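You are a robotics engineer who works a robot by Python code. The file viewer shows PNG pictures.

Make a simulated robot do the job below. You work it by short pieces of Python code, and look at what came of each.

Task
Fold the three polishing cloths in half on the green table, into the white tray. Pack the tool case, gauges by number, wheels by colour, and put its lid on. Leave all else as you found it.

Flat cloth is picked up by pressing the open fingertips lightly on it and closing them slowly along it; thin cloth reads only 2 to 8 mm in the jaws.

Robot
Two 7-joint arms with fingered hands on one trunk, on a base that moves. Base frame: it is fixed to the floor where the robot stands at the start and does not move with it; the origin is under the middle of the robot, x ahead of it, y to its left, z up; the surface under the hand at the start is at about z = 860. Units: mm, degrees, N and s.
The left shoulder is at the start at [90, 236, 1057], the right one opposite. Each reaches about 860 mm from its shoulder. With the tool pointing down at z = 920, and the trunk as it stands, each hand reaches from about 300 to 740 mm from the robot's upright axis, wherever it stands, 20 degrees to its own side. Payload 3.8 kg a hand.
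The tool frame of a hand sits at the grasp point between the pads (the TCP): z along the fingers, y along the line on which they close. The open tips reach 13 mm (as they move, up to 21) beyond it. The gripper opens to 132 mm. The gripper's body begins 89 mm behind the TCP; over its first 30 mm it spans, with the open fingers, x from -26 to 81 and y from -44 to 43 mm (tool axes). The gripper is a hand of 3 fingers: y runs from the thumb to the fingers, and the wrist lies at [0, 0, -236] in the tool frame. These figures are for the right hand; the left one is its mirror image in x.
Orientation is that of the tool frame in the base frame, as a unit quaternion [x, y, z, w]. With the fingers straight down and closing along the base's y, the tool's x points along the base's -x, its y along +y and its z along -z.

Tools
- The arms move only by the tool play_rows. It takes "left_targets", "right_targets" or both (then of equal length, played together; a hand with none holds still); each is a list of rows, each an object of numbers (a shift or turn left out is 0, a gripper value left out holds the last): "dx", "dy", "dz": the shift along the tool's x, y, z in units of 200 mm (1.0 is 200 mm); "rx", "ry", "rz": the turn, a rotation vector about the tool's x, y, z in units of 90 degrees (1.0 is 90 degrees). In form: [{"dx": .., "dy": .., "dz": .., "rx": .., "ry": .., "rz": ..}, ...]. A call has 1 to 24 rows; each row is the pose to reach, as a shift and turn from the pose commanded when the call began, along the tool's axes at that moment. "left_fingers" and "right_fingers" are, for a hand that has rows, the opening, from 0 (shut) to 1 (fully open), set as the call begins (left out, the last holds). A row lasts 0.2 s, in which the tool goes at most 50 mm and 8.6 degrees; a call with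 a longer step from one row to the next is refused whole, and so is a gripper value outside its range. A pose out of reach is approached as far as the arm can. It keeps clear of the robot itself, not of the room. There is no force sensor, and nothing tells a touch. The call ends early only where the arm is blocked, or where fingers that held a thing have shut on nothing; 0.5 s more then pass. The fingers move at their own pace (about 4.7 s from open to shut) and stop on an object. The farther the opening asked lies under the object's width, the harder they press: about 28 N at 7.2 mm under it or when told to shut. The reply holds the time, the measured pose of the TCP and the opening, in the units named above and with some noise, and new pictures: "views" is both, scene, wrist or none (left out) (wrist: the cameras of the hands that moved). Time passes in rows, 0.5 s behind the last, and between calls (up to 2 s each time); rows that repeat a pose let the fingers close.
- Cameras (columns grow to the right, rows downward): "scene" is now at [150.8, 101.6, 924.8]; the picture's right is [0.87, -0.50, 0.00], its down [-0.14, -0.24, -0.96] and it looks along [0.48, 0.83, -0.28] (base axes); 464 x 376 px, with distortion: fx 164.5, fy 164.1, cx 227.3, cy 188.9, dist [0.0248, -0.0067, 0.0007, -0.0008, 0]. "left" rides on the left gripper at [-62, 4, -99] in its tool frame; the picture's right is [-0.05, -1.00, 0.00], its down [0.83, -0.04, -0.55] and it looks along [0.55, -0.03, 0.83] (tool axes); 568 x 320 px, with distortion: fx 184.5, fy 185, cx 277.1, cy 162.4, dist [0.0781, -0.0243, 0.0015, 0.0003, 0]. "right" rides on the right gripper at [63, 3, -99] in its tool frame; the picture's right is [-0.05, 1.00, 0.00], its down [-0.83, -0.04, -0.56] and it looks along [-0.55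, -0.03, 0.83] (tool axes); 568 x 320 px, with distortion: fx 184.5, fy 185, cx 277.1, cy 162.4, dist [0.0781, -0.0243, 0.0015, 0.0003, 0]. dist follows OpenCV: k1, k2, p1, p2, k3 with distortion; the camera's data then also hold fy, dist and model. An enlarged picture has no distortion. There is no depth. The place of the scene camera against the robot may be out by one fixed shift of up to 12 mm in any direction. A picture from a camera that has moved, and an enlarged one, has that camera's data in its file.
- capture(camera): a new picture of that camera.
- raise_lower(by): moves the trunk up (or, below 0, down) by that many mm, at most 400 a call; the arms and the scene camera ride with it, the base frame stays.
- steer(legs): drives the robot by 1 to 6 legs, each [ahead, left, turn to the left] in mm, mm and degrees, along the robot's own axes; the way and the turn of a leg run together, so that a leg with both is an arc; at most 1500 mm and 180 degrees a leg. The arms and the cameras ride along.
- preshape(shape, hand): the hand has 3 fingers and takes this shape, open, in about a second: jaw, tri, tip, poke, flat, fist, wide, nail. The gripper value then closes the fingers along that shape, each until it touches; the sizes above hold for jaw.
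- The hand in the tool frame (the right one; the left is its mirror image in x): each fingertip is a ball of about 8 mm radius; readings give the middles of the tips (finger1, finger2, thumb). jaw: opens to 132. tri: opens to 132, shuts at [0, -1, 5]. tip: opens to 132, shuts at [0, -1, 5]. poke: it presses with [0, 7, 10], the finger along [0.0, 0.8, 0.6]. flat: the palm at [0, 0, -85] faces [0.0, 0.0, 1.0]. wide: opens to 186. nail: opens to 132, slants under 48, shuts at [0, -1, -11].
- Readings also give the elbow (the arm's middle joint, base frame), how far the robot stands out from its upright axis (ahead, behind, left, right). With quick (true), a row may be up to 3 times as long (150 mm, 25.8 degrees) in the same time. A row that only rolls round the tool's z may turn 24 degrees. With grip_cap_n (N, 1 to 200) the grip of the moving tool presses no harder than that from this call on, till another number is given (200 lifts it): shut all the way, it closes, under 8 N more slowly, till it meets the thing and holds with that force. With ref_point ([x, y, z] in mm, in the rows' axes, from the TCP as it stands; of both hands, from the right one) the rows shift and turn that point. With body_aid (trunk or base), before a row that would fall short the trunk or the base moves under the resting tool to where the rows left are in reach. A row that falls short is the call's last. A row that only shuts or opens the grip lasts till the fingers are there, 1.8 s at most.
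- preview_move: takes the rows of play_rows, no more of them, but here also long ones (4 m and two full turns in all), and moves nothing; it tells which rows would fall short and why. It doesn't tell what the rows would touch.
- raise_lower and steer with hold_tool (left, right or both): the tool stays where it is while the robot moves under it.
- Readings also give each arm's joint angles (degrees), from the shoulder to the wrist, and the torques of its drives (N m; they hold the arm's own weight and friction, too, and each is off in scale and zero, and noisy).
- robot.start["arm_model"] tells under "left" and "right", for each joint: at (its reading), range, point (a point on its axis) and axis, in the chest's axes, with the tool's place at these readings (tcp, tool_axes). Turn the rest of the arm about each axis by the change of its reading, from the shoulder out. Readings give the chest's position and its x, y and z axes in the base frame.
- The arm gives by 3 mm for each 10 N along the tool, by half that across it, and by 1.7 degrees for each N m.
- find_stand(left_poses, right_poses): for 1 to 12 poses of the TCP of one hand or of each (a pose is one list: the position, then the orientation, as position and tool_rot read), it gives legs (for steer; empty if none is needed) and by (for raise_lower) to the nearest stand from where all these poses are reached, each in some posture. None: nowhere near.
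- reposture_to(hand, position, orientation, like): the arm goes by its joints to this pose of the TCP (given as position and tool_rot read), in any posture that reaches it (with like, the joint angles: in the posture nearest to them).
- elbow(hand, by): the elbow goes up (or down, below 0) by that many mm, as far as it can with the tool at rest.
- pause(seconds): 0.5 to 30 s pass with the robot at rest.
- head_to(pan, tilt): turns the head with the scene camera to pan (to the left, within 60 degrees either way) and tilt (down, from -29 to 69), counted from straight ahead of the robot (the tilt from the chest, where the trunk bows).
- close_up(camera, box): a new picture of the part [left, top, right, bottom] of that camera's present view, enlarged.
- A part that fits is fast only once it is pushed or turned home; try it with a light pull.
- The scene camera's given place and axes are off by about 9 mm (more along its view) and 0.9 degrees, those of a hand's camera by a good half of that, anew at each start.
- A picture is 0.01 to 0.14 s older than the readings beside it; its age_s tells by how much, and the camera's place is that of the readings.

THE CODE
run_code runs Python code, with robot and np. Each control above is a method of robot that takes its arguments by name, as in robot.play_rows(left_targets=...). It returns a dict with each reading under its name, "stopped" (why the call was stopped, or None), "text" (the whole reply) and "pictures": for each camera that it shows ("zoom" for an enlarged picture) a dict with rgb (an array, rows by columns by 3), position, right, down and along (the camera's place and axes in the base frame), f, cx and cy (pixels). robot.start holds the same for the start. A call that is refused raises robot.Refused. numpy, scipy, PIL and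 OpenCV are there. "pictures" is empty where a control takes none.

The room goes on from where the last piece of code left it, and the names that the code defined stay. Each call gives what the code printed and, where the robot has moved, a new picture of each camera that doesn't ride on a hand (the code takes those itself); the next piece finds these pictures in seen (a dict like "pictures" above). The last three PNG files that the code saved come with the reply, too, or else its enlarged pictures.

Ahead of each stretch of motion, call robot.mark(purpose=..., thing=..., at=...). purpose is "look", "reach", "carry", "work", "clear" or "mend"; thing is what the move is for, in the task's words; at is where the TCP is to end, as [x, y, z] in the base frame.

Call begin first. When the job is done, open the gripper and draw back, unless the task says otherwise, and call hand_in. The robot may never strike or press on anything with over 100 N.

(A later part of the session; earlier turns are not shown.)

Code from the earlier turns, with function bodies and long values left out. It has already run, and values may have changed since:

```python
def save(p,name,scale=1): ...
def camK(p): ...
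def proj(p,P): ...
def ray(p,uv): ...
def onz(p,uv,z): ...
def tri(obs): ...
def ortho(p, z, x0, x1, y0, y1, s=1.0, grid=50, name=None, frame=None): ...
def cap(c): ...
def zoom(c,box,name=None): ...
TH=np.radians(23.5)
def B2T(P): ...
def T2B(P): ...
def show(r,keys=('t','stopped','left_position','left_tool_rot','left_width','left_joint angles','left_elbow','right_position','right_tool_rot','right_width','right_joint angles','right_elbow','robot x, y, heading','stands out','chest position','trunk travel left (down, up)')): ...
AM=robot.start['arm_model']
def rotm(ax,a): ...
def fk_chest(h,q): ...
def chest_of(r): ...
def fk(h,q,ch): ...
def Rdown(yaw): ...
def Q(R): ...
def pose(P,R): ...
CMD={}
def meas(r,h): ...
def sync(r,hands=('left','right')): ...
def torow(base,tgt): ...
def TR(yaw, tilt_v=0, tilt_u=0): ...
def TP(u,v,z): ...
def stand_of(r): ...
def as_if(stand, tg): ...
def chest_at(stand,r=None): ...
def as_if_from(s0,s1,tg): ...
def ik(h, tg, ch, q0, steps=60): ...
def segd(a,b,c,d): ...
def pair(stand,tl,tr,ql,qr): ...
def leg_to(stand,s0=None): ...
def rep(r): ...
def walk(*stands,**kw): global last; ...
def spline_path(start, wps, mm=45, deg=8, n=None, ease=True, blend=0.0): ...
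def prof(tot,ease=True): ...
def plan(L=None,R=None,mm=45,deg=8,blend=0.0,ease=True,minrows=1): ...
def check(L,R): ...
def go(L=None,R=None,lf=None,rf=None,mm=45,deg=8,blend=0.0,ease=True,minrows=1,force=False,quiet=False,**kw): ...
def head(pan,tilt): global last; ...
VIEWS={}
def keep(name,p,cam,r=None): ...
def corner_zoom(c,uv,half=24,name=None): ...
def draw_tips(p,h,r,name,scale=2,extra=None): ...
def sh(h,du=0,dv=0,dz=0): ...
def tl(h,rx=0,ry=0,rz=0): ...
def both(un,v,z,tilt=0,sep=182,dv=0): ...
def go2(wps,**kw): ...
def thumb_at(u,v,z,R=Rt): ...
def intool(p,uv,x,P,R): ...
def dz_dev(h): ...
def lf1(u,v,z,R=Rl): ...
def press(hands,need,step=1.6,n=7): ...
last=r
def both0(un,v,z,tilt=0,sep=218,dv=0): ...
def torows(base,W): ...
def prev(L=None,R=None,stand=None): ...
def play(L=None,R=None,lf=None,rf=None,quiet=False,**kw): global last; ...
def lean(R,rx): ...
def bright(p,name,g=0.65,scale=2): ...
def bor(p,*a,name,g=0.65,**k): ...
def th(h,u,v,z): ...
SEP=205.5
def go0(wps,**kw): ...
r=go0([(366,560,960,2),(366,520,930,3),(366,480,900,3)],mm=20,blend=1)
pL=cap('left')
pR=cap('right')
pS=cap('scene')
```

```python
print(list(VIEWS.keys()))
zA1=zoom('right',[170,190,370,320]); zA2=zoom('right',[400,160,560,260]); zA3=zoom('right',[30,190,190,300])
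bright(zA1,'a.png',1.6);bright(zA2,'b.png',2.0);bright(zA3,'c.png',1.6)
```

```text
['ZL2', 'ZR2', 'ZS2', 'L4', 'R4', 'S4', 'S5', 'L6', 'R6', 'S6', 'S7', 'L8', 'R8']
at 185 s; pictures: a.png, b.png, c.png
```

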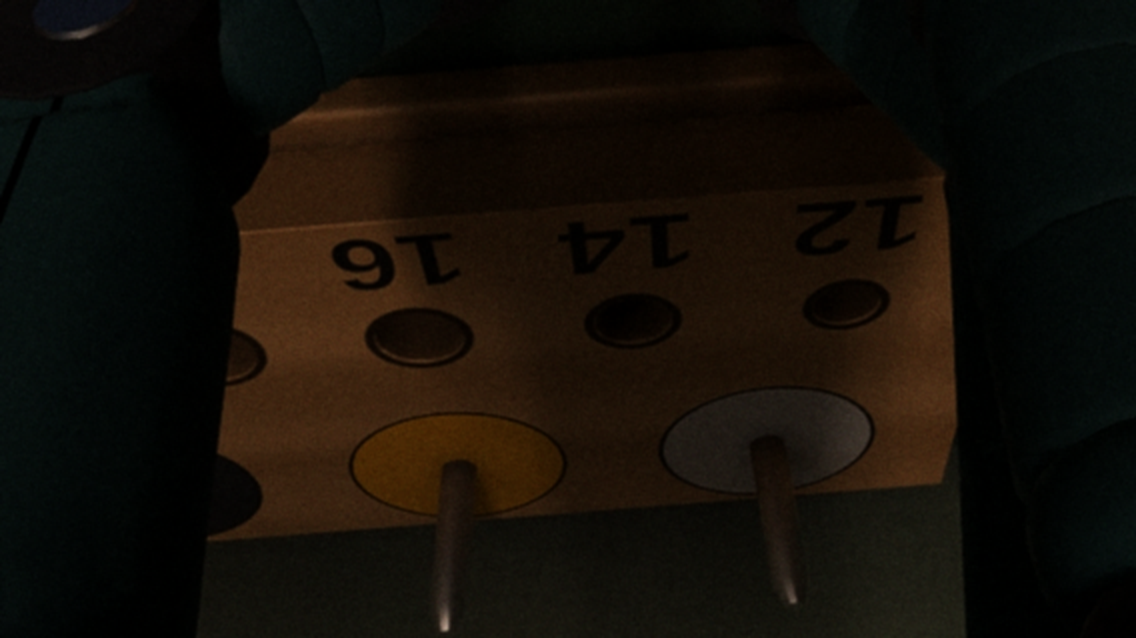

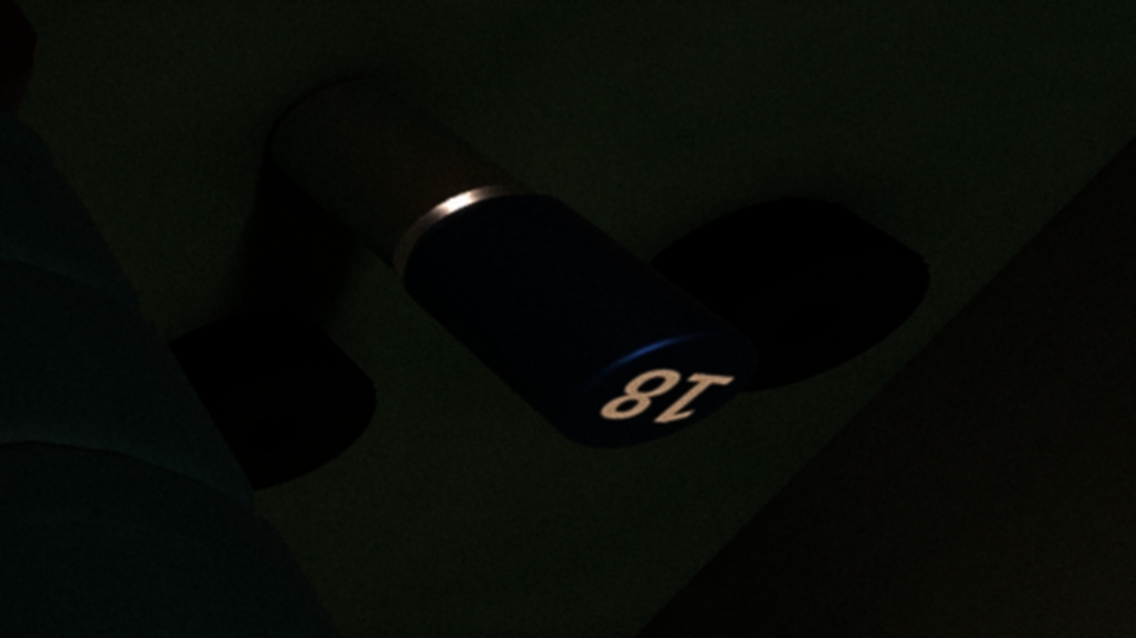

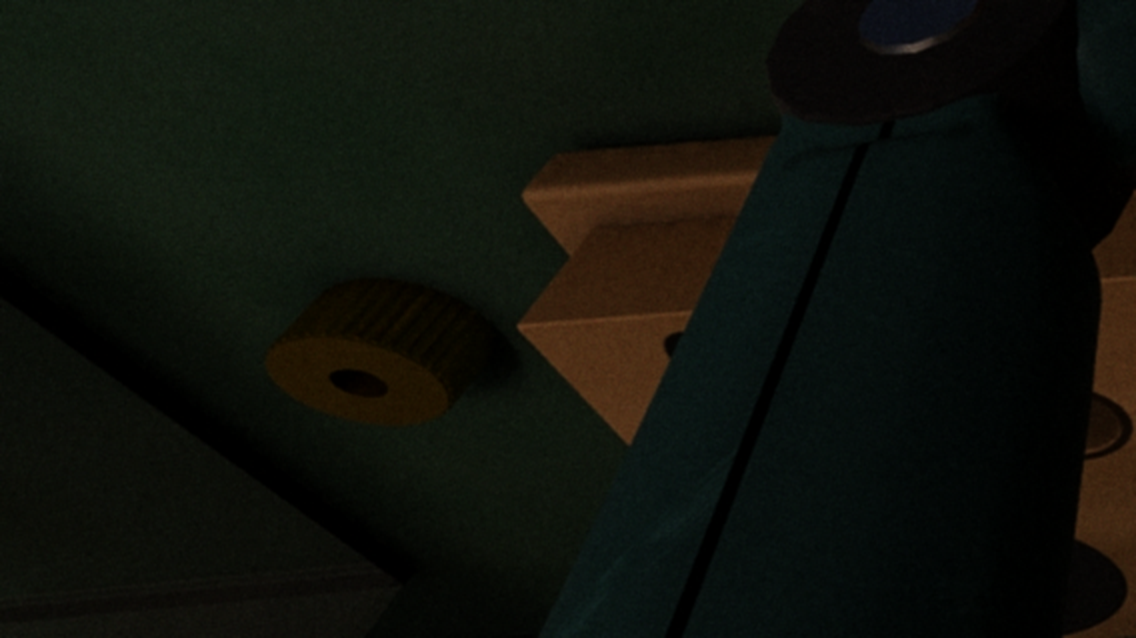

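```python
keep('zA1',zA1,'right');keep('zA2',zA2,'right');keep('zA3',zA3,'right');keep('RA',pR,'right')
def W0(w): return ((TP(w[0],w[1]-9,w[2]),TR(0,tilt_u=w[3])),(TP(w[0]+SEP,w[1]+(w[4] if len(w)>4 else 0),w[2]),TR(0,tilt_u=w[3])))
qL=np.array(last['left']['joints']) if 'left' in last and isinstance(last['left'],dict) else None
print([k for k in last.keys()])
for w in [(390,480,960,8),(430,480,1078,18)]:
    a,b=W0(w); r=prev([a],[b]); print(w,[x for x in r['text'].split('\n') if 'fingertips' not in x])
```

```text
['stopped', 'text', 't', 'left_position', 'left_tool_rot', 'left_width', 'left_shape', 'left_fingertips', 'left_joint angles', 'left_joint torques', 'left_elbow', 'right_position', 'right_tool_rot', 'right_width', 'right_shape', 'right_fingertips', 'right_joint angles', 'right_joint torques', 'right_elbow', "left joints allow a turn about the tool's z of", "right joints allow a turn about the tool's z of", 'trunk travel left (down, up)', 'robot x, y, heading', 'stands out', 'chest position', 'chest axes', 'head pan, tilt', 'pictures']
(390, 480, 960, 8) ['every row is in reach']
(430, 480, 1078, 18) ['left hand would fall short: row 1 (row 1: joint 2 at its end (1 is at the shoulder); short by 60.0 mm and 5.0 degrees; no clear posture reaches the last pose from here; it does with the base 0.0 mm ahead and -100.0 to the left; it does with the tool turned by [27.0, -10.0, -7.0] degrees about the base axes; with body_aid the robot looks for a place from which the rows are in reach)']
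at 185 s; pictures: scene
```

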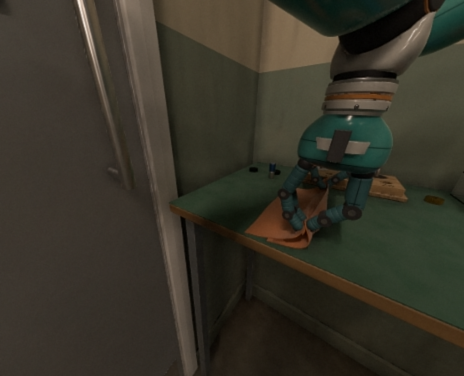

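```python
def okw(w,stand=None):
    a,b=W0(w); r=prev([a],[b],stand=stand); t=r['text']
    return 'ok' if 'short' not in t else [x[:110] for x in t.split('\n') if 'short' in x]
for w in [(380,480,1010,10),(380,500,1040,15),(390,510,1078,18),(380,520,1078,18),(400,540,1078,18),(380,490,1078,25),(366,480,1078,18),(366,500,1078,10)]:
    print(w,okw(w))
qL=np.array(last['left_joint angles']);qR=np.array(last['right_joint angles'])
print(AM['left']['range'])
```

```text
(380, 480, 1010, 10) ok
(380, 500, 1040, 15) ok
(390, 510, 1078, 18) ok
(380, 520, 1078, 18) ok
(400, 540, 1078, 18) ok
(380, 490, 1078, 25) ok
(366, 480, 1078, 18) ok
(366, 500, 1078, 10) ok
[[-66.0, 170.0], [-23.0, 147.0], [-147.0, 147.0], [2.0, 144.0], [-164.0, 164.0], [-115.0, 115.0], [-172.0, 172.0]]
at 185 s; pictures: scene
```

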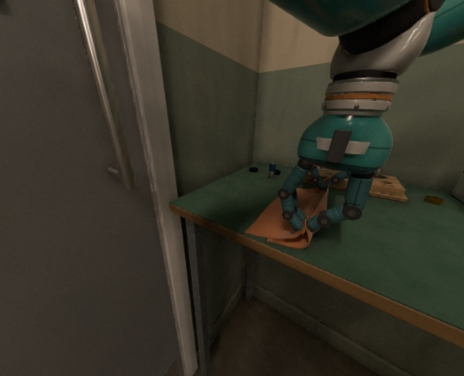

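```python
robot.mark(purpose='carry',thing='orange polishing cloth',at=[float(x) for x in TP(390,496,1078)])
go0([(372,490,960,8),(390,505,1078,18)],blend=1.0,mm=40)
pL=cap('left');pR=cap('right');pS=cap('scene')
keep('RB',pR,'right');keep('LB',pL,'left')
bright(pL,'l.png',0.7);bright(pR,'r.png',0.7);save(pS,'s.png',2)
```

```text
t 186.9 stopped None stand [-30.  299.3  58.1] chest [-146.3  256.7 1173.7] head [-21.9, 23.9]
  left [ 390.1  497.2 1077.9] cmd [ 390.  496. 1078.] yaw -0.2 zax [-0.   0.3 -1. ] w 7.8 elbow [ 104.  500. 1274.] q [131 -15 -74  35 -86 100 -72]
  right [ 595.4  505.9 1078.6] cmd [ 595.5  505.  1078. ] yaw 0.0 zax [ 0.   0.3 -1. ] w 4.4 elbow [ 493.  152. 1293.] q [109  94 -93  91 113 -73 -15]
at 187 s; pictures: scene, l.png, r.png, s.png
```

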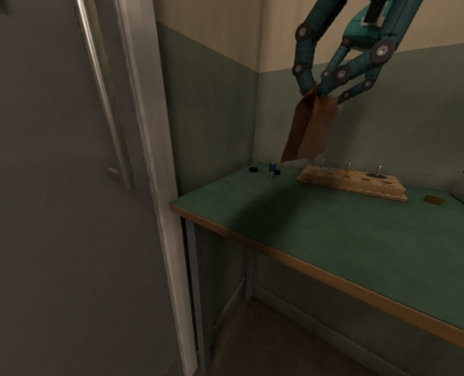

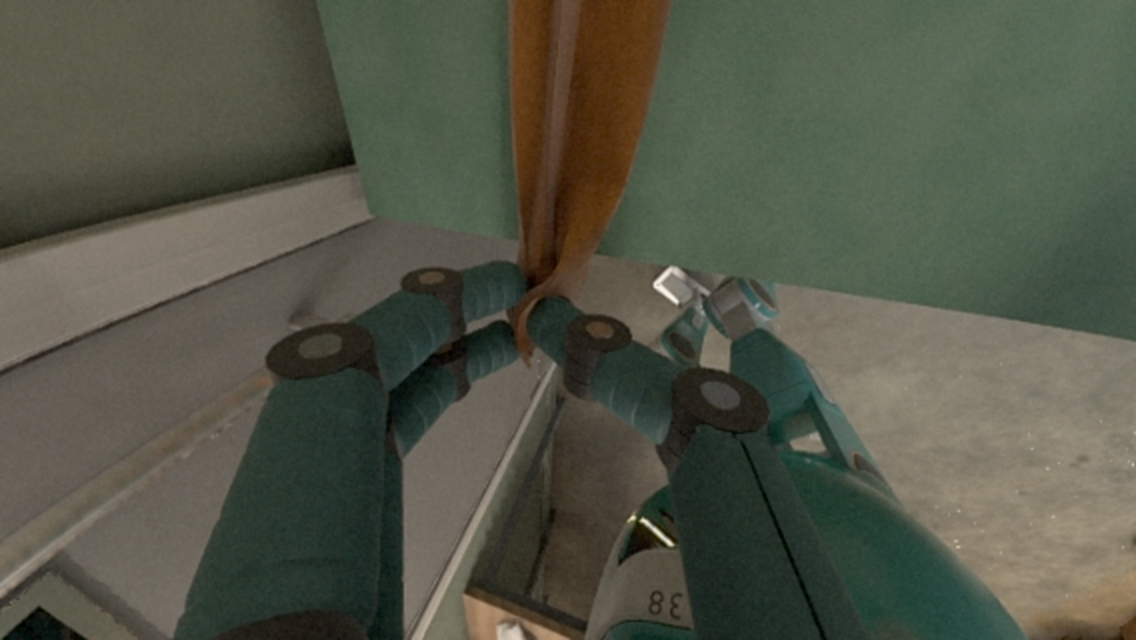

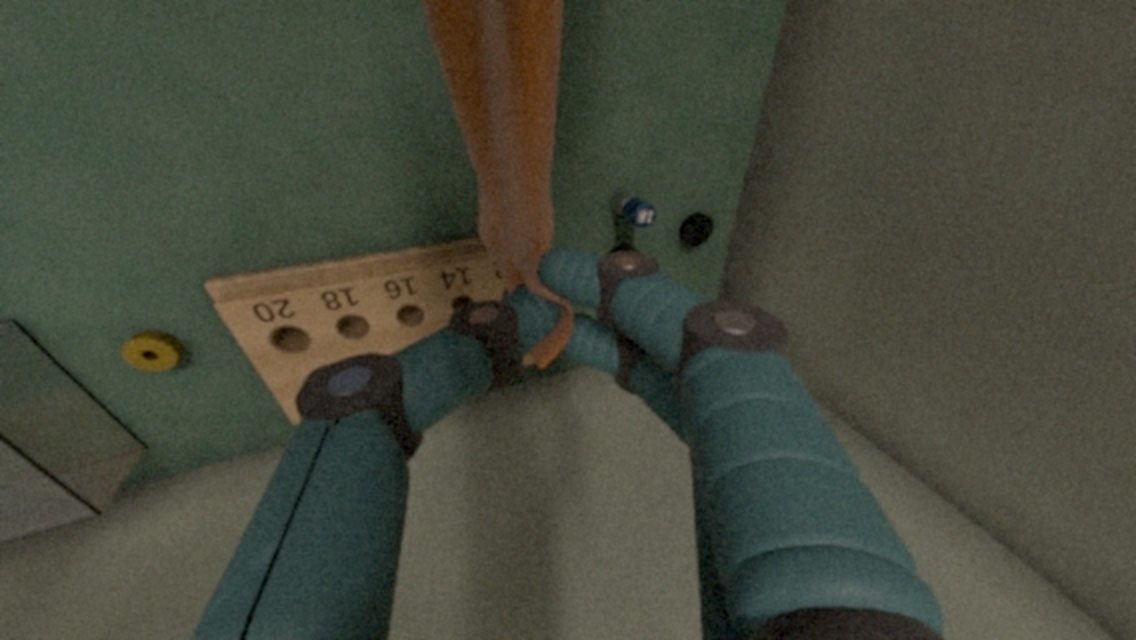

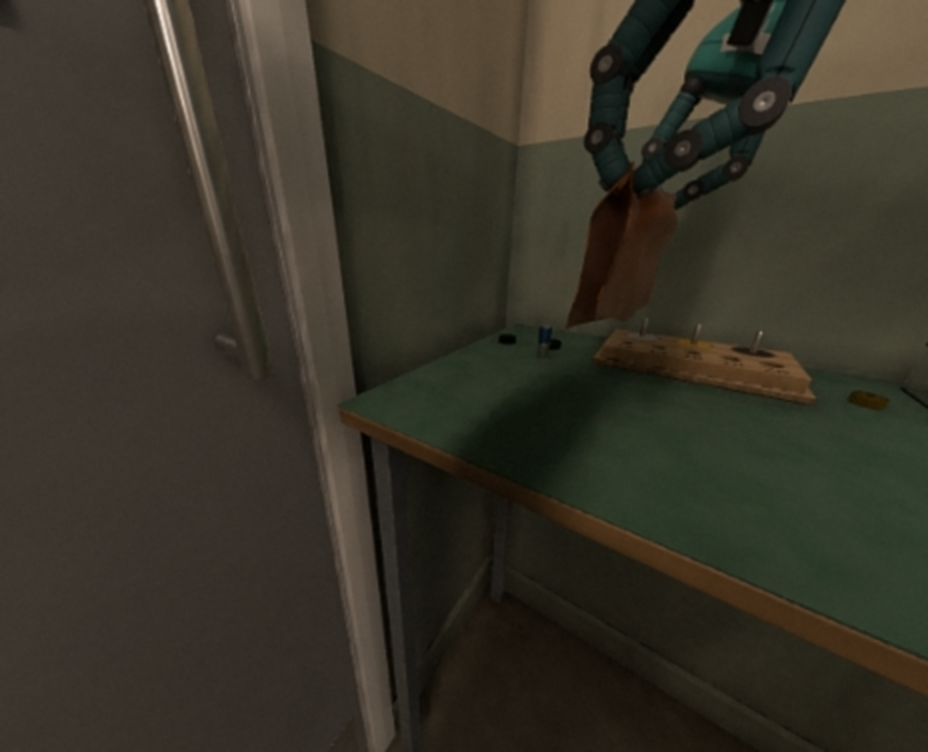

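```python
z=zoom('scene',[255,70,375,170]);bright(z,'a.png',0.6)
zB1=zoom('right',[90,105,260,200]);keep('zB1',zB1,'right');bright(zB1,'b.png',0.7)
zB2=zoom('right',[280,80,380,140]);keep('zB2',zB2,'right');bright(zB2,'c.png',0.6)
keep('SB',pS,'scene')
zS=zoom('scene',[240,140,420,215]);keep('zSB',zS,'scene')
pair((-67,309,35),CMD['left'],CMD['right'],np.array(last['left_joint angles']),np.array(last['right_joint angles']))
```

```text
left err 0 [121.   8. -78.  55. -86. 103. -55.] elbow [ 137.  581. 1282.]
  right err 0 [109.  51. -89.  49. 118. -79. -35.] elbow [ 404.  204. 1275.]
  min arm-arm 152
at 189 s; pictures: a.png, b.png, c.png
```

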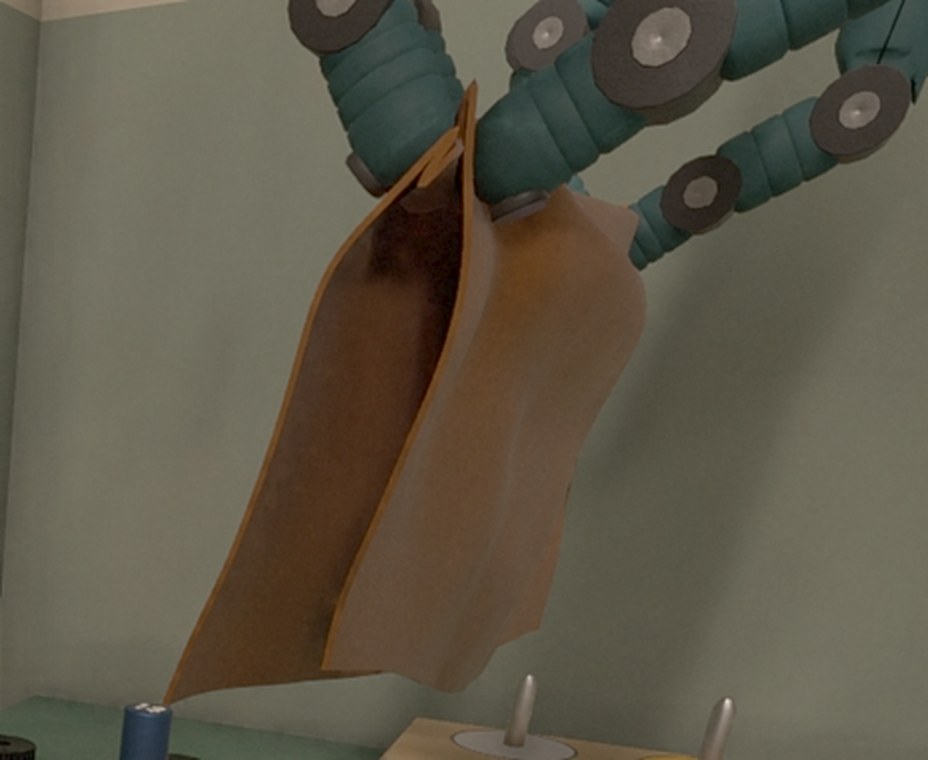

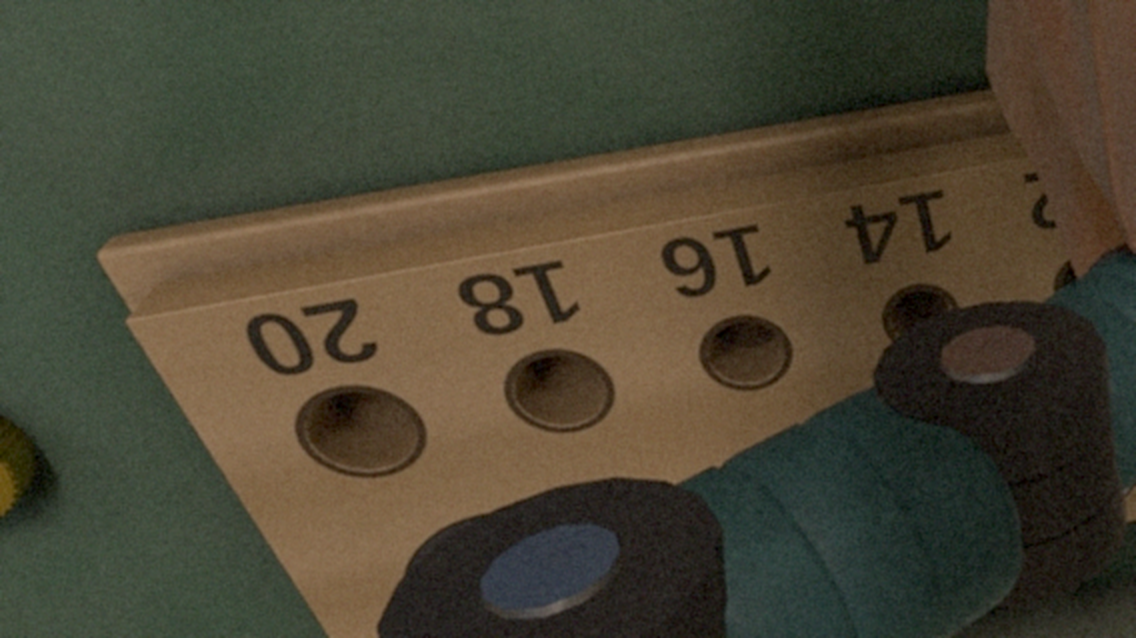

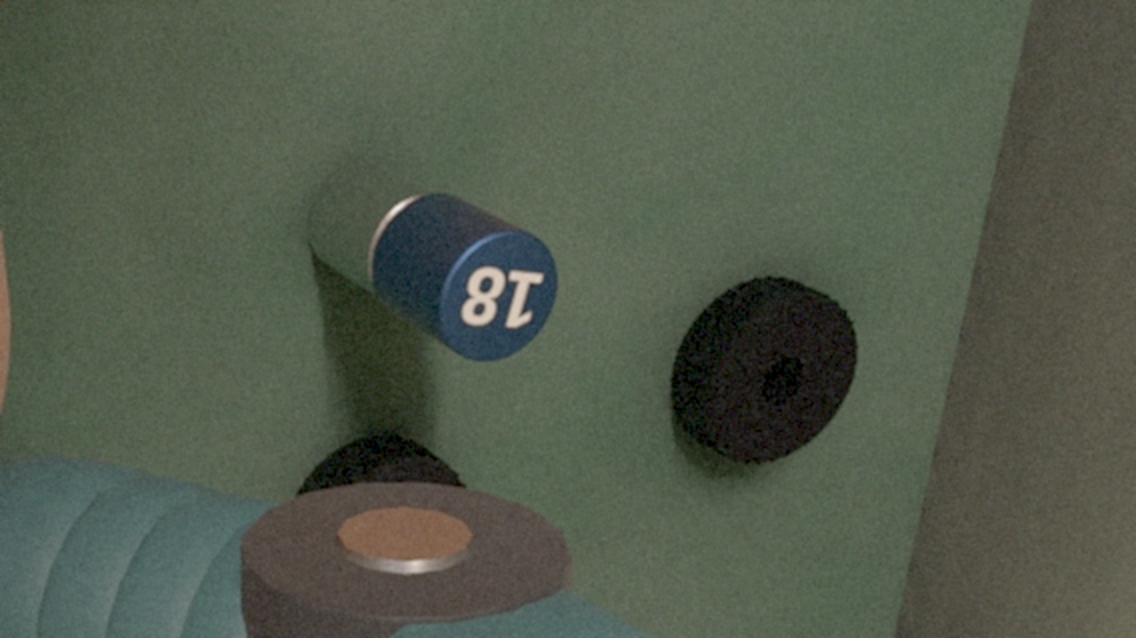

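```python
robot.mark(purpose='carry',thing='orange polishing cloth',at=[float(x) for x in TP(533,-65,1078)])
r=walk((-67,309,35),hold_tool='both')
print([x for x in r['text'].split('\n') if 'short' in x or 'bump' in x])
pS=r['pictures'].get('scene') or cap('scene');save(pS,'s.png',2)
```

```text
t 192.6 stopped None stand [-61.  309.5  34.6] chest [-186.2  250.9 1174.4] head [-21.9, 23.9]
  left [ 390.7  498.3 1078.1] cmd [ 390.7  498.3 1078.1] yaw -0.1 zax [-0.   0.3 -1. ] w 7.8 elbow [ 136.  582. 1282.] q [121   8 -78  54 -86 103 -55]
  right [ 595.6  507.3 1078.5] cmd [ 595.6  507.3 1078.5] yaw -0.1 zax [ 0.   0.3 -1. ] w 4.4 elbow [ 404.  206. 1275.] q [108  50 -88  49 117 -79 -35]
[]
at 193 s; pictures: scene, s.png
```

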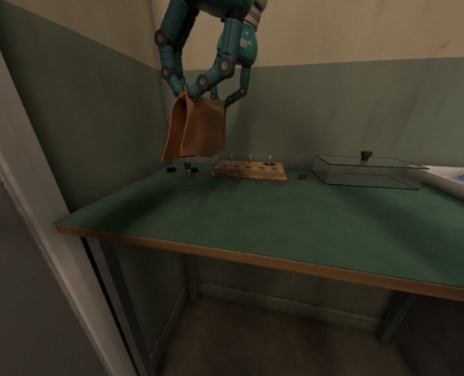

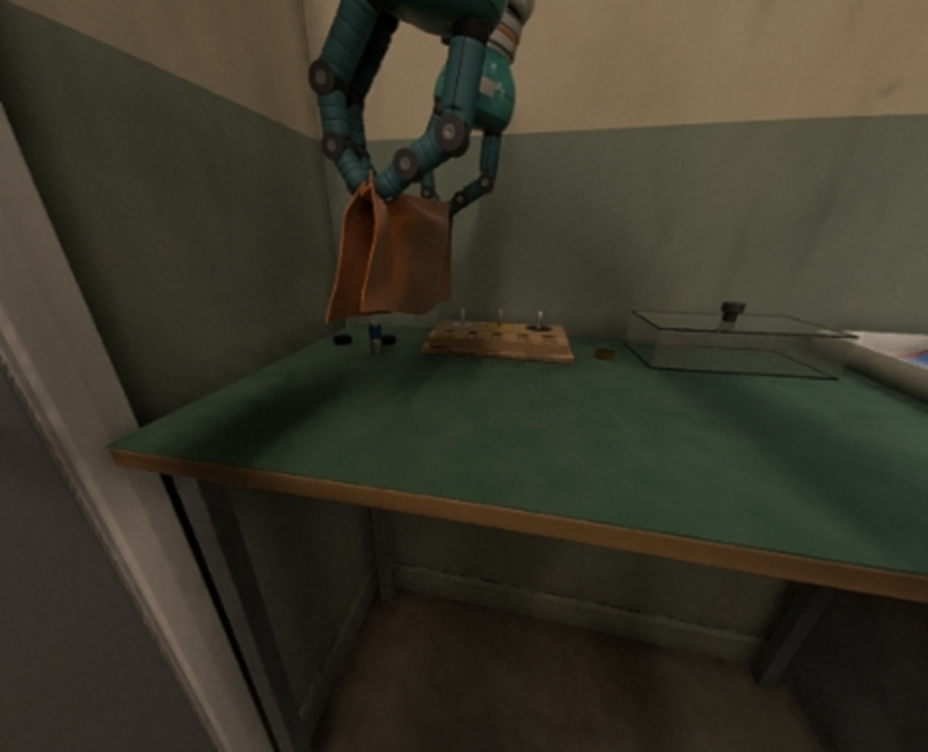

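```python
keep('SC',pS,'scene')
def on_u(p,uv,u):
    c,D=ray(p,[uv]);c=B2T(c);D=rotm([0,0,1],-TH)@D[0];return c+D*((u-c[0])/D[0])
print(on_u(pS,(165,161),367),on_u(pS,(225,150),620),on_u(pS,(366,151),735), on_u(pS,(186,90),380))
zS=zoom('scene',[200,140,310,195]);keep('zSC',zS,'scene');bright(zS,'a.png',0.6)
zS=zoom('scene',[300,135,440,205]);keep('zSC2',zS,'scene');bright(zS,'b.png',0.6)
```

```text
[367.  551.5 985.8] [620.  514.2 958.8] [735.   94.9 951.1] [ 380.   510.2 1084.3]
at 193 s; pictures: a.png, b.png
```

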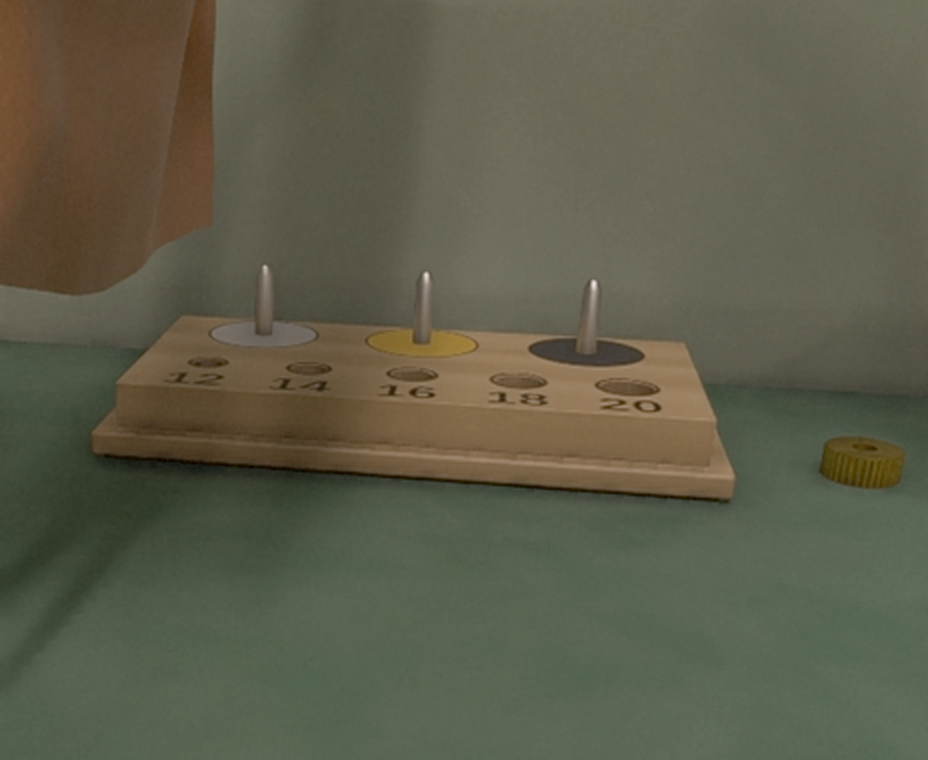

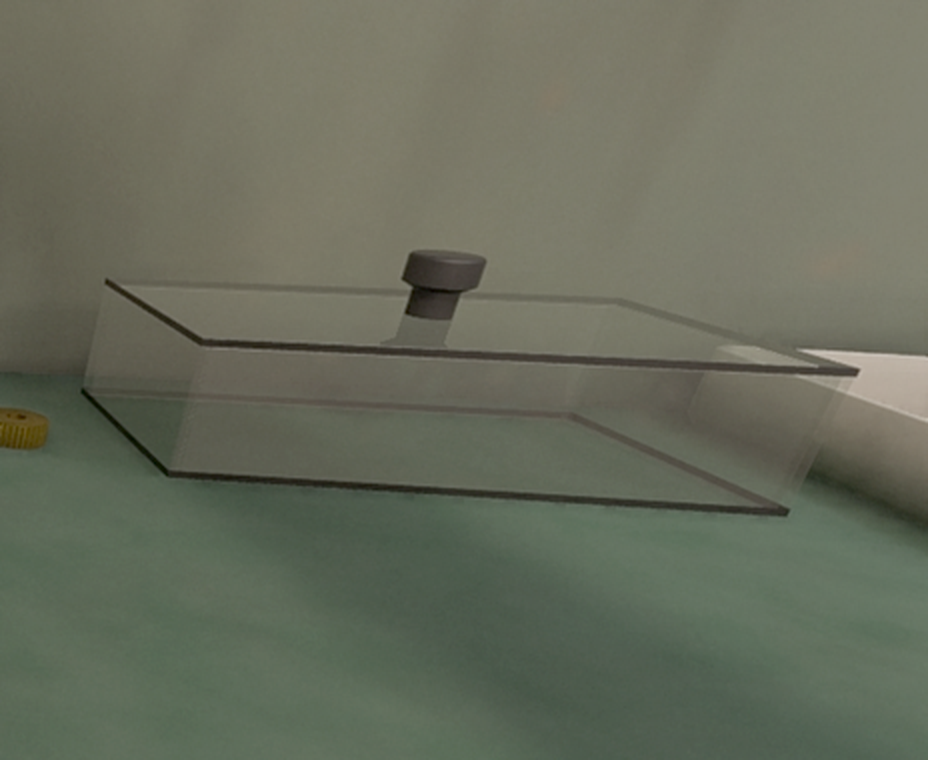

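```python
r=walk((10,-140,35),(76,-252,35))
print([x for x in r['text'].split('\n') if 'short' in x or 'bump' in x])
pL=cap('left');pR=cap('right');pS=cap('scene')
bright(pL,'l.png',0.7);bright(pR,'r.png',0.7);save(pS,'s.png',2)
```

```text
t 198.5 stopped None stand [  67.4 -246.3   35.2] chest [ 158.3 -204.9 1174.5] head [-21.9, 23.9]
  left [ 524.   -54.1 1078.2] cmd [ 524.   -54.1 1078.2] yaw 0.3 zax [-0.   0.3 -1. ] w 7.8 elbow [ 269.   28. 1282.] q [121   8 -78  54 -86 103 -55]
  right [ 729.   -44.1 1078.5] cmd [ 729.   -44.1 1078.5] yaw 0.2 zax [ 0.   0.3 -1. ] w 4.4 elbow [ 539. -345. 1275.] q [108  50 -88  49 117 -79 -35]
[]
at 199 s; pictures: scene, l.png, r.png, s.png
```

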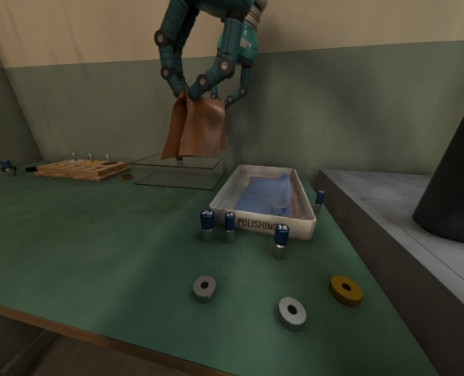

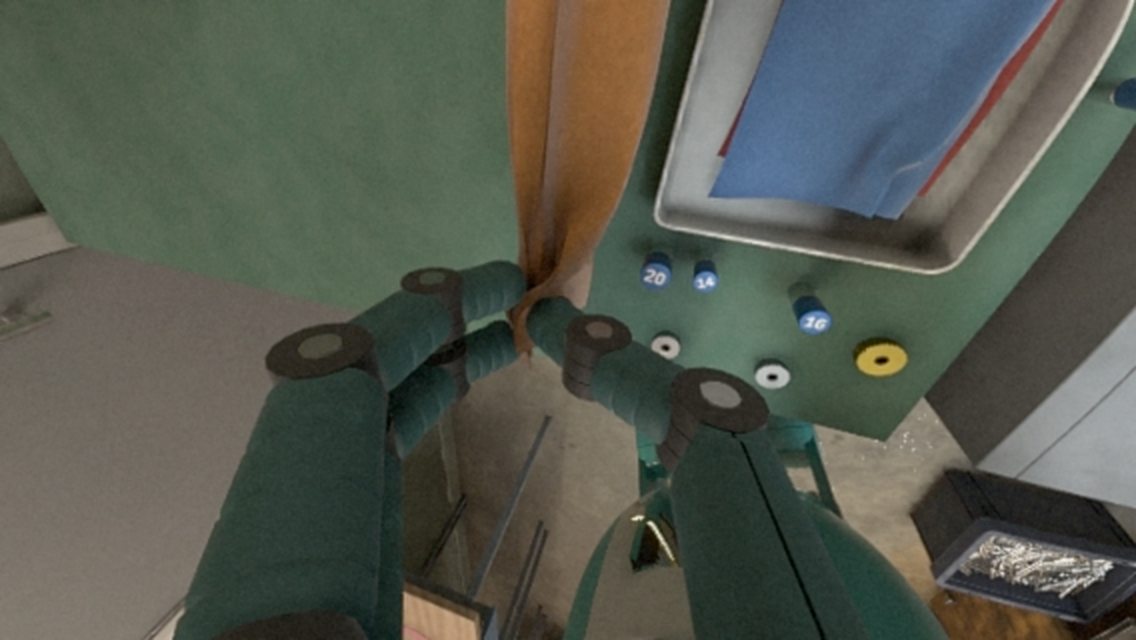

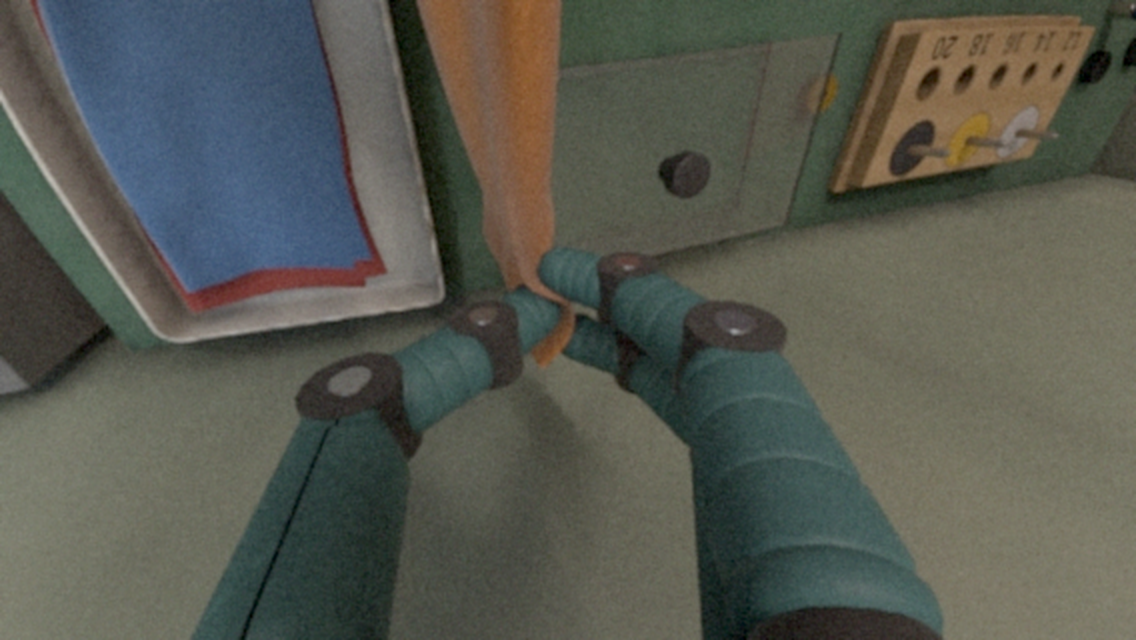

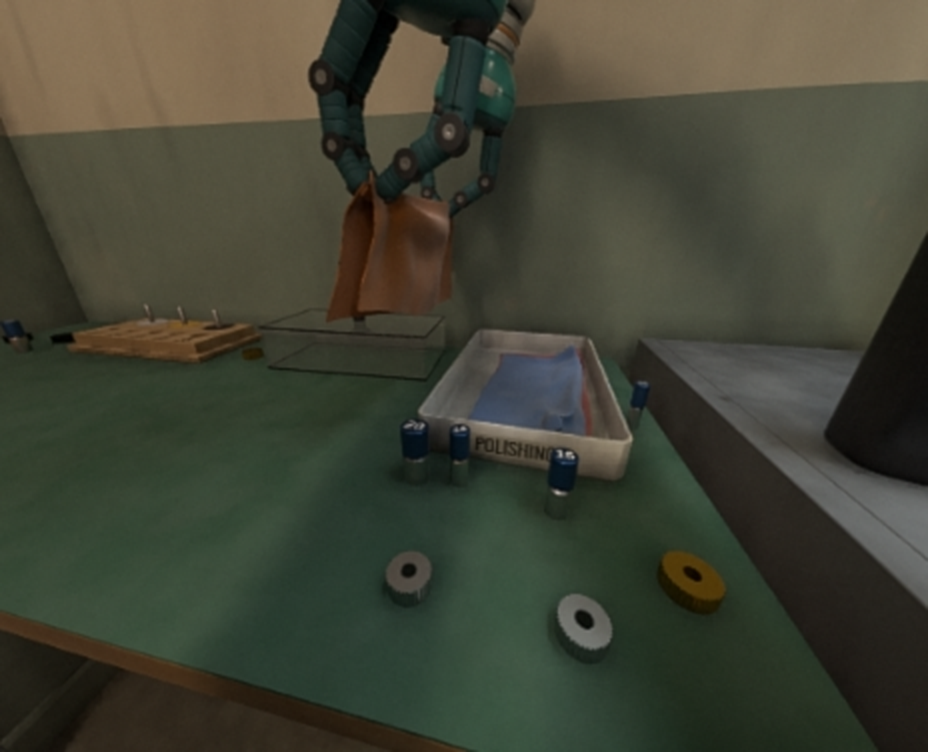

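```python
rep(last)
keep('LD',pL,'left');keep('RD',pR,'right');keep('SD',pS,'scene')
zD1=zoom('left',[305,110,475,205]);keep('zD1',zD1,'left')
zD2=zoom('right',[400,0,568,100]);keep('zD2',zD2,'right')
zD3=zoom('right',[270,10,440,135]);keep('zD3',zD3,'right')
zD4=zoom('scene',[180,185,375,343]);keep('zD4',zD4,'scene')
bor(pL,902,440,760,-300,0,2.5,50,name='a.png');bor(pR,902,620,850,-300,0,2.5,50,name='b.png');bright(zD1,'c.png',0.7)
for w in [(550,-58,1015,15,-5),(550,-64,995,14,-7),(550,-112,978,12,-7),(550,-158,945,8,-7),(550,-186,905,5,-7)]: print(w,okw(w))
```

```text
t 198.5 stopped None stand [  67.4 -246.3   35.2] chest [ 158.3 -204.9 1174.5] head [-21.9, 23.9]
  left [ 524.   -54.1 1078.2] cmd [ 524.   -54.1 1078.2] yaw 0.3 zax [-0.   0.3 -1. ] w 7.8 elbow [ 269.   28. 1282.] q [121   8 -78  54 -86 103 -55]
  right [ 729.   -44.1 1078.5] cmd [ 729.   -44.1 1078.5] yaw 0.2 zax [ 0.   0.3 -1. ] w 4.4 elbow [ 539. -345. 1275.] q [108  50 -88  49 117 -79 -35]
(550, -58, 1015, 15, -5) ok
(550, -64, 995, 14, -7) ok
(550, -112, 978, 12, -7) ok
(550, -158, 945, 8, -7) ok
(550, -186, 905, 5, -7) ok
at 200 s; pictures: scene, a.png, b.png, c.png
```

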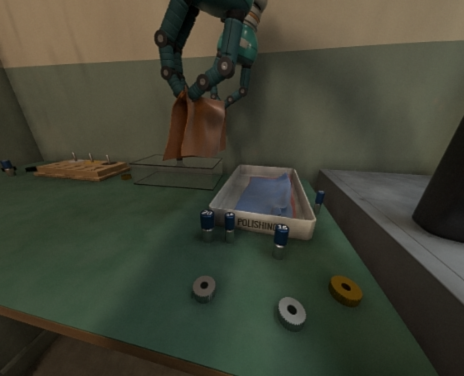

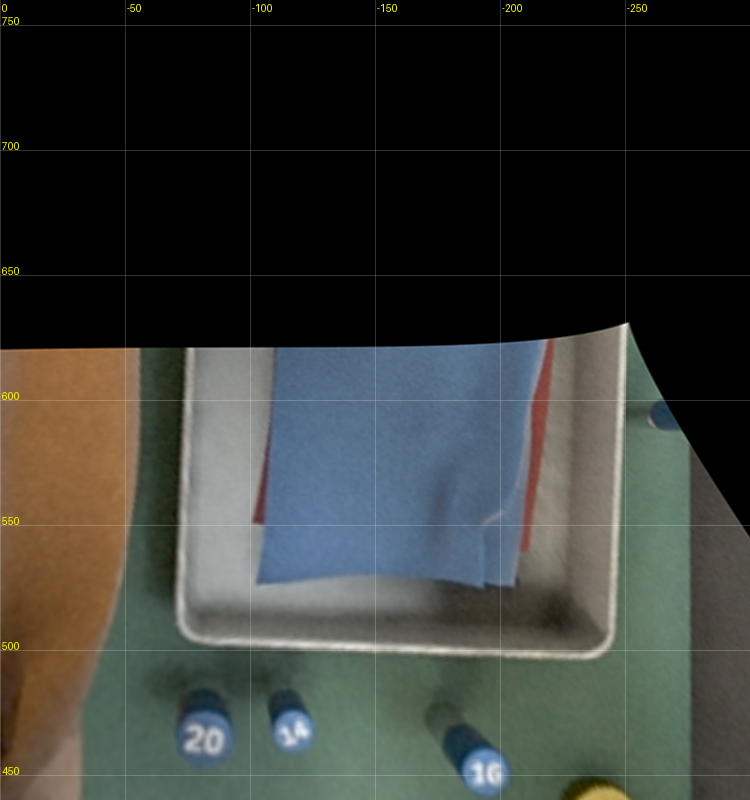

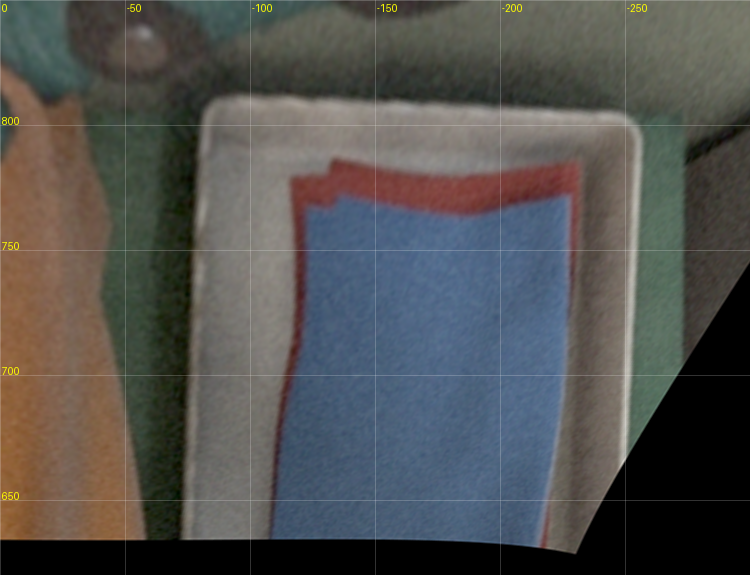

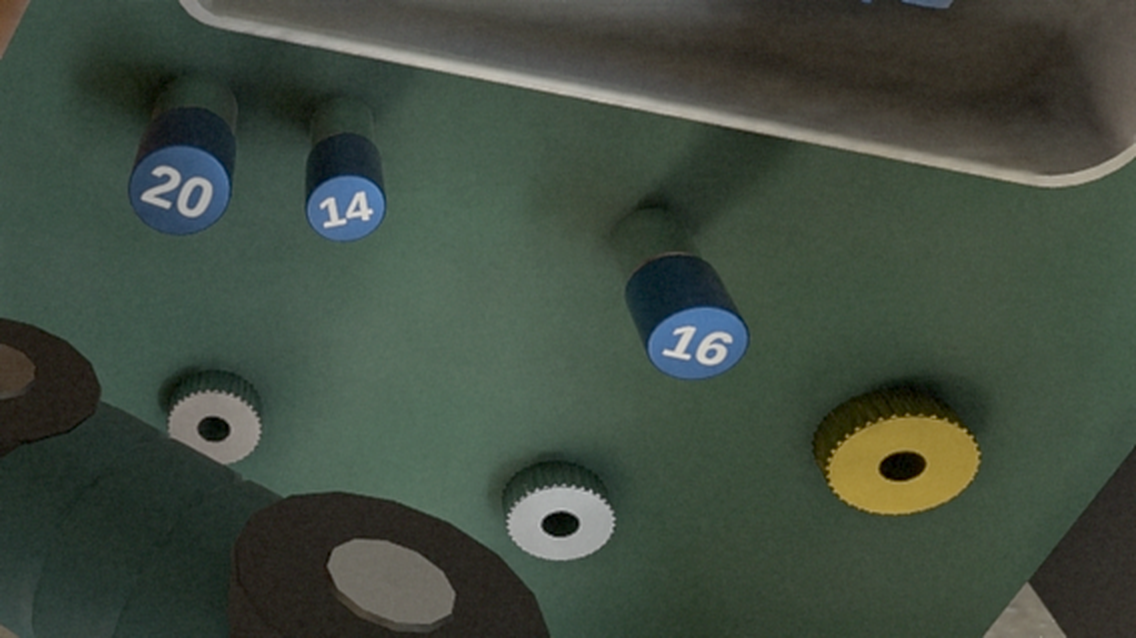

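```python
robot.mark(purpose='carry',thing='orange polishing cloth',at=[float(x) for x in TP(553,-193,906)])
go0([(553,-58,1015,15,-5),(553,-66,990,14,-7),(553,-112,972,12,-7)],blend=0.6,mm=25)
pL=cap('left');pR=cap('right');z=zoom('scene',[175,120,345,258])
bright(pL,'l.png',0.7);bright(pR,'r.png',0.7);bright(z,'s.png',0.7)
```

```text
t 201.8 stopped None stand [  67.6 -246.4   35.2] chest [ 157.9 -204.5 1174.7] head [-21.9, 23.9]
  left [ 552.7 -120.5  971.9] cmd [ 553. -121.  972.] yaw 0.1 zax [ 0.   0.2 -1. ] w 7.8 elbow [ 286.  -34. 1215.] q [114  -7 -81  39 -88  93 -57]
  right [ 758.3 -118.3  971.8] cmd [ 758.5 -119.   972. ] yaw 0.1 zax [ 0.   0.2 -1. ] w 4.4 elbow [ 554. -386. 1232.] q [ 99  56 -91  54 114 -73 -39]
at 202 s; pictures: scene, l.png, r.png, s.png
```

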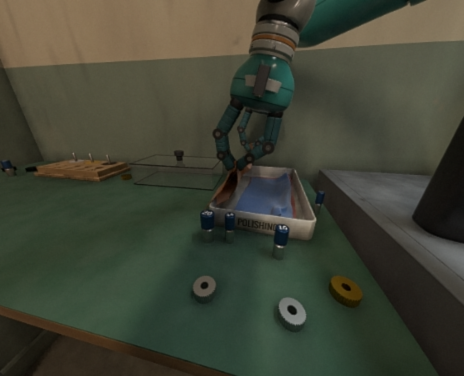

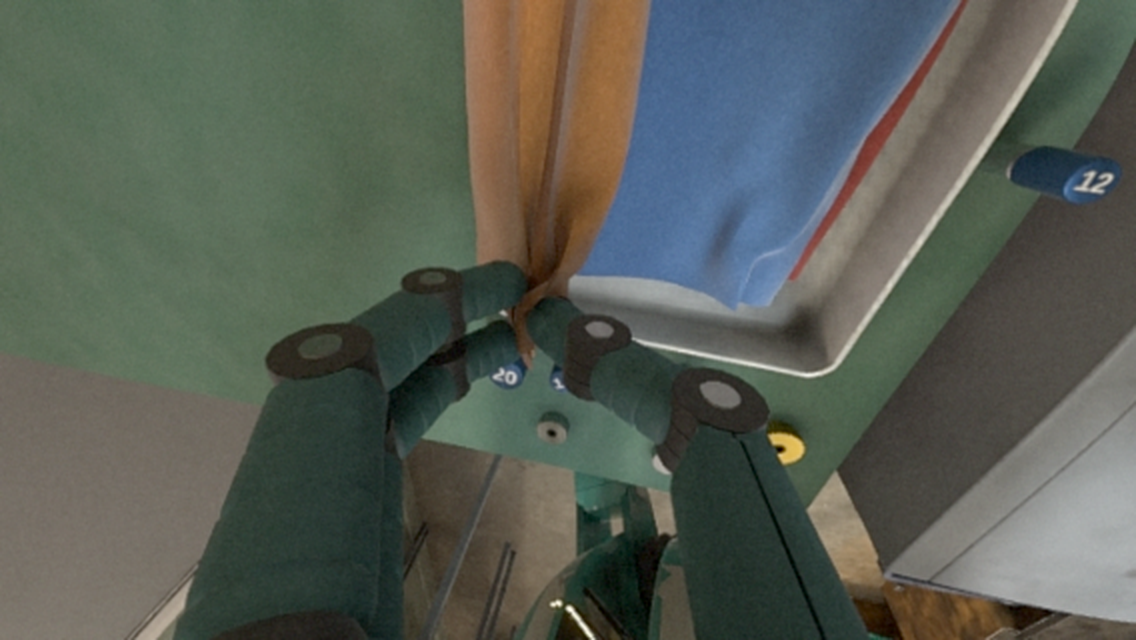

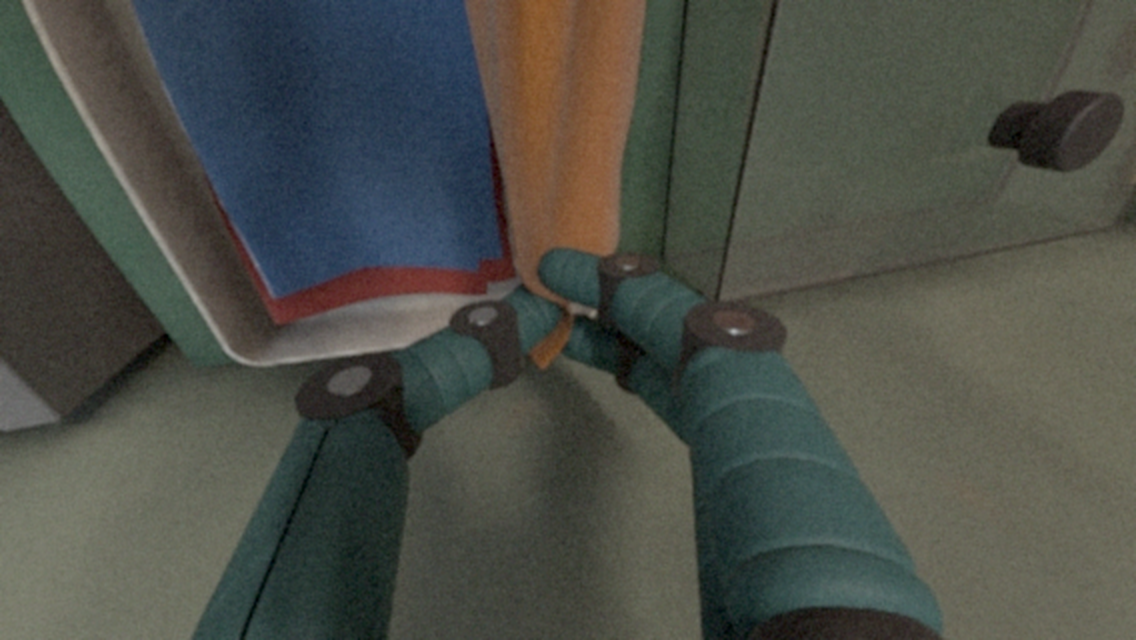

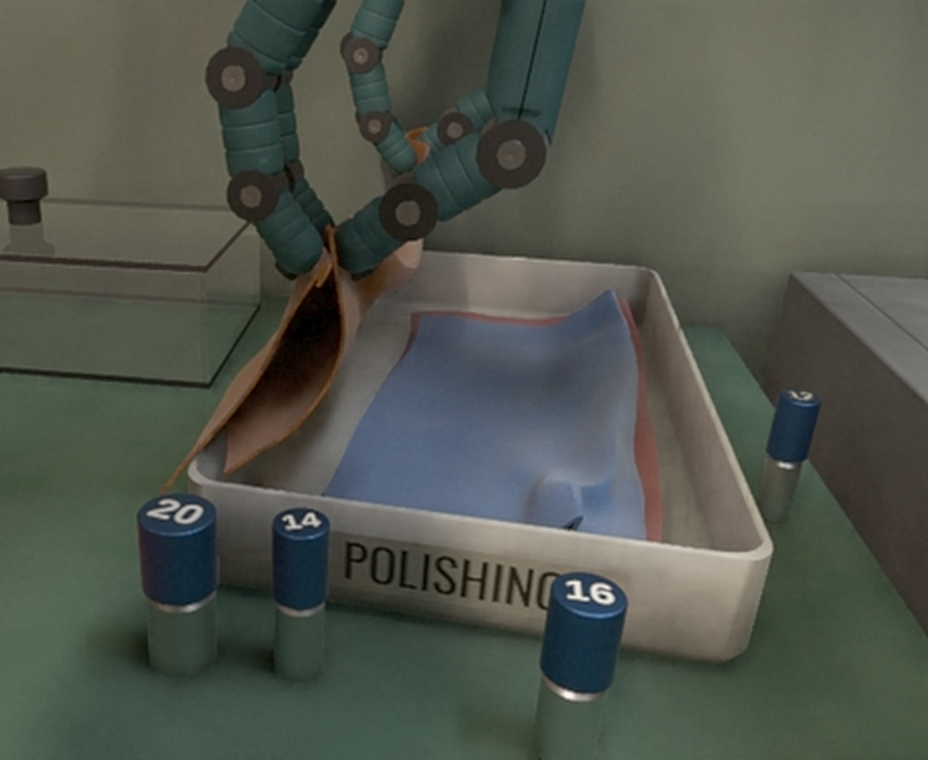

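```python
go0([(553,-158,942,8,-7),(553,-184,914,5,-7),(553,-188,906,5,-7)],blend=0.6,mm=20)
pL=cap('left');pR=cap('right');z=zoom('scene',[195,140,335,253])
bright(pL,'l.png',0.7);bright(pR,'r.png',0.7);bright(z,'s.png',0.7)
```

```text
t 203.7 stopped None stand [  67.5 -246.5   35.2] chest [ 157.8 -204.8 1174.6] head [-21.9, 23.9]
  left [ 552.4 -197.1  905.5] cmd [ 553. -197.  906.] yaw 0.1 zax [ 0.   0.1 -1. ] w 7.8 elbow [ 280.  -98. 1171.] q [110 -20 -80  23 -88  86 -60]
  right [ 758.3 -194.6  906.1] cmd [ 758.5 -195.   906. ] yaw 0.1 zax [-0.   0.1 -1. ] w 4.4 elbow [ 558. -424. 1215.] q [ 94  61 -95  61 111 -70 -39]
at 204 s; pictures: scene, l.png, r.png, s.png
```

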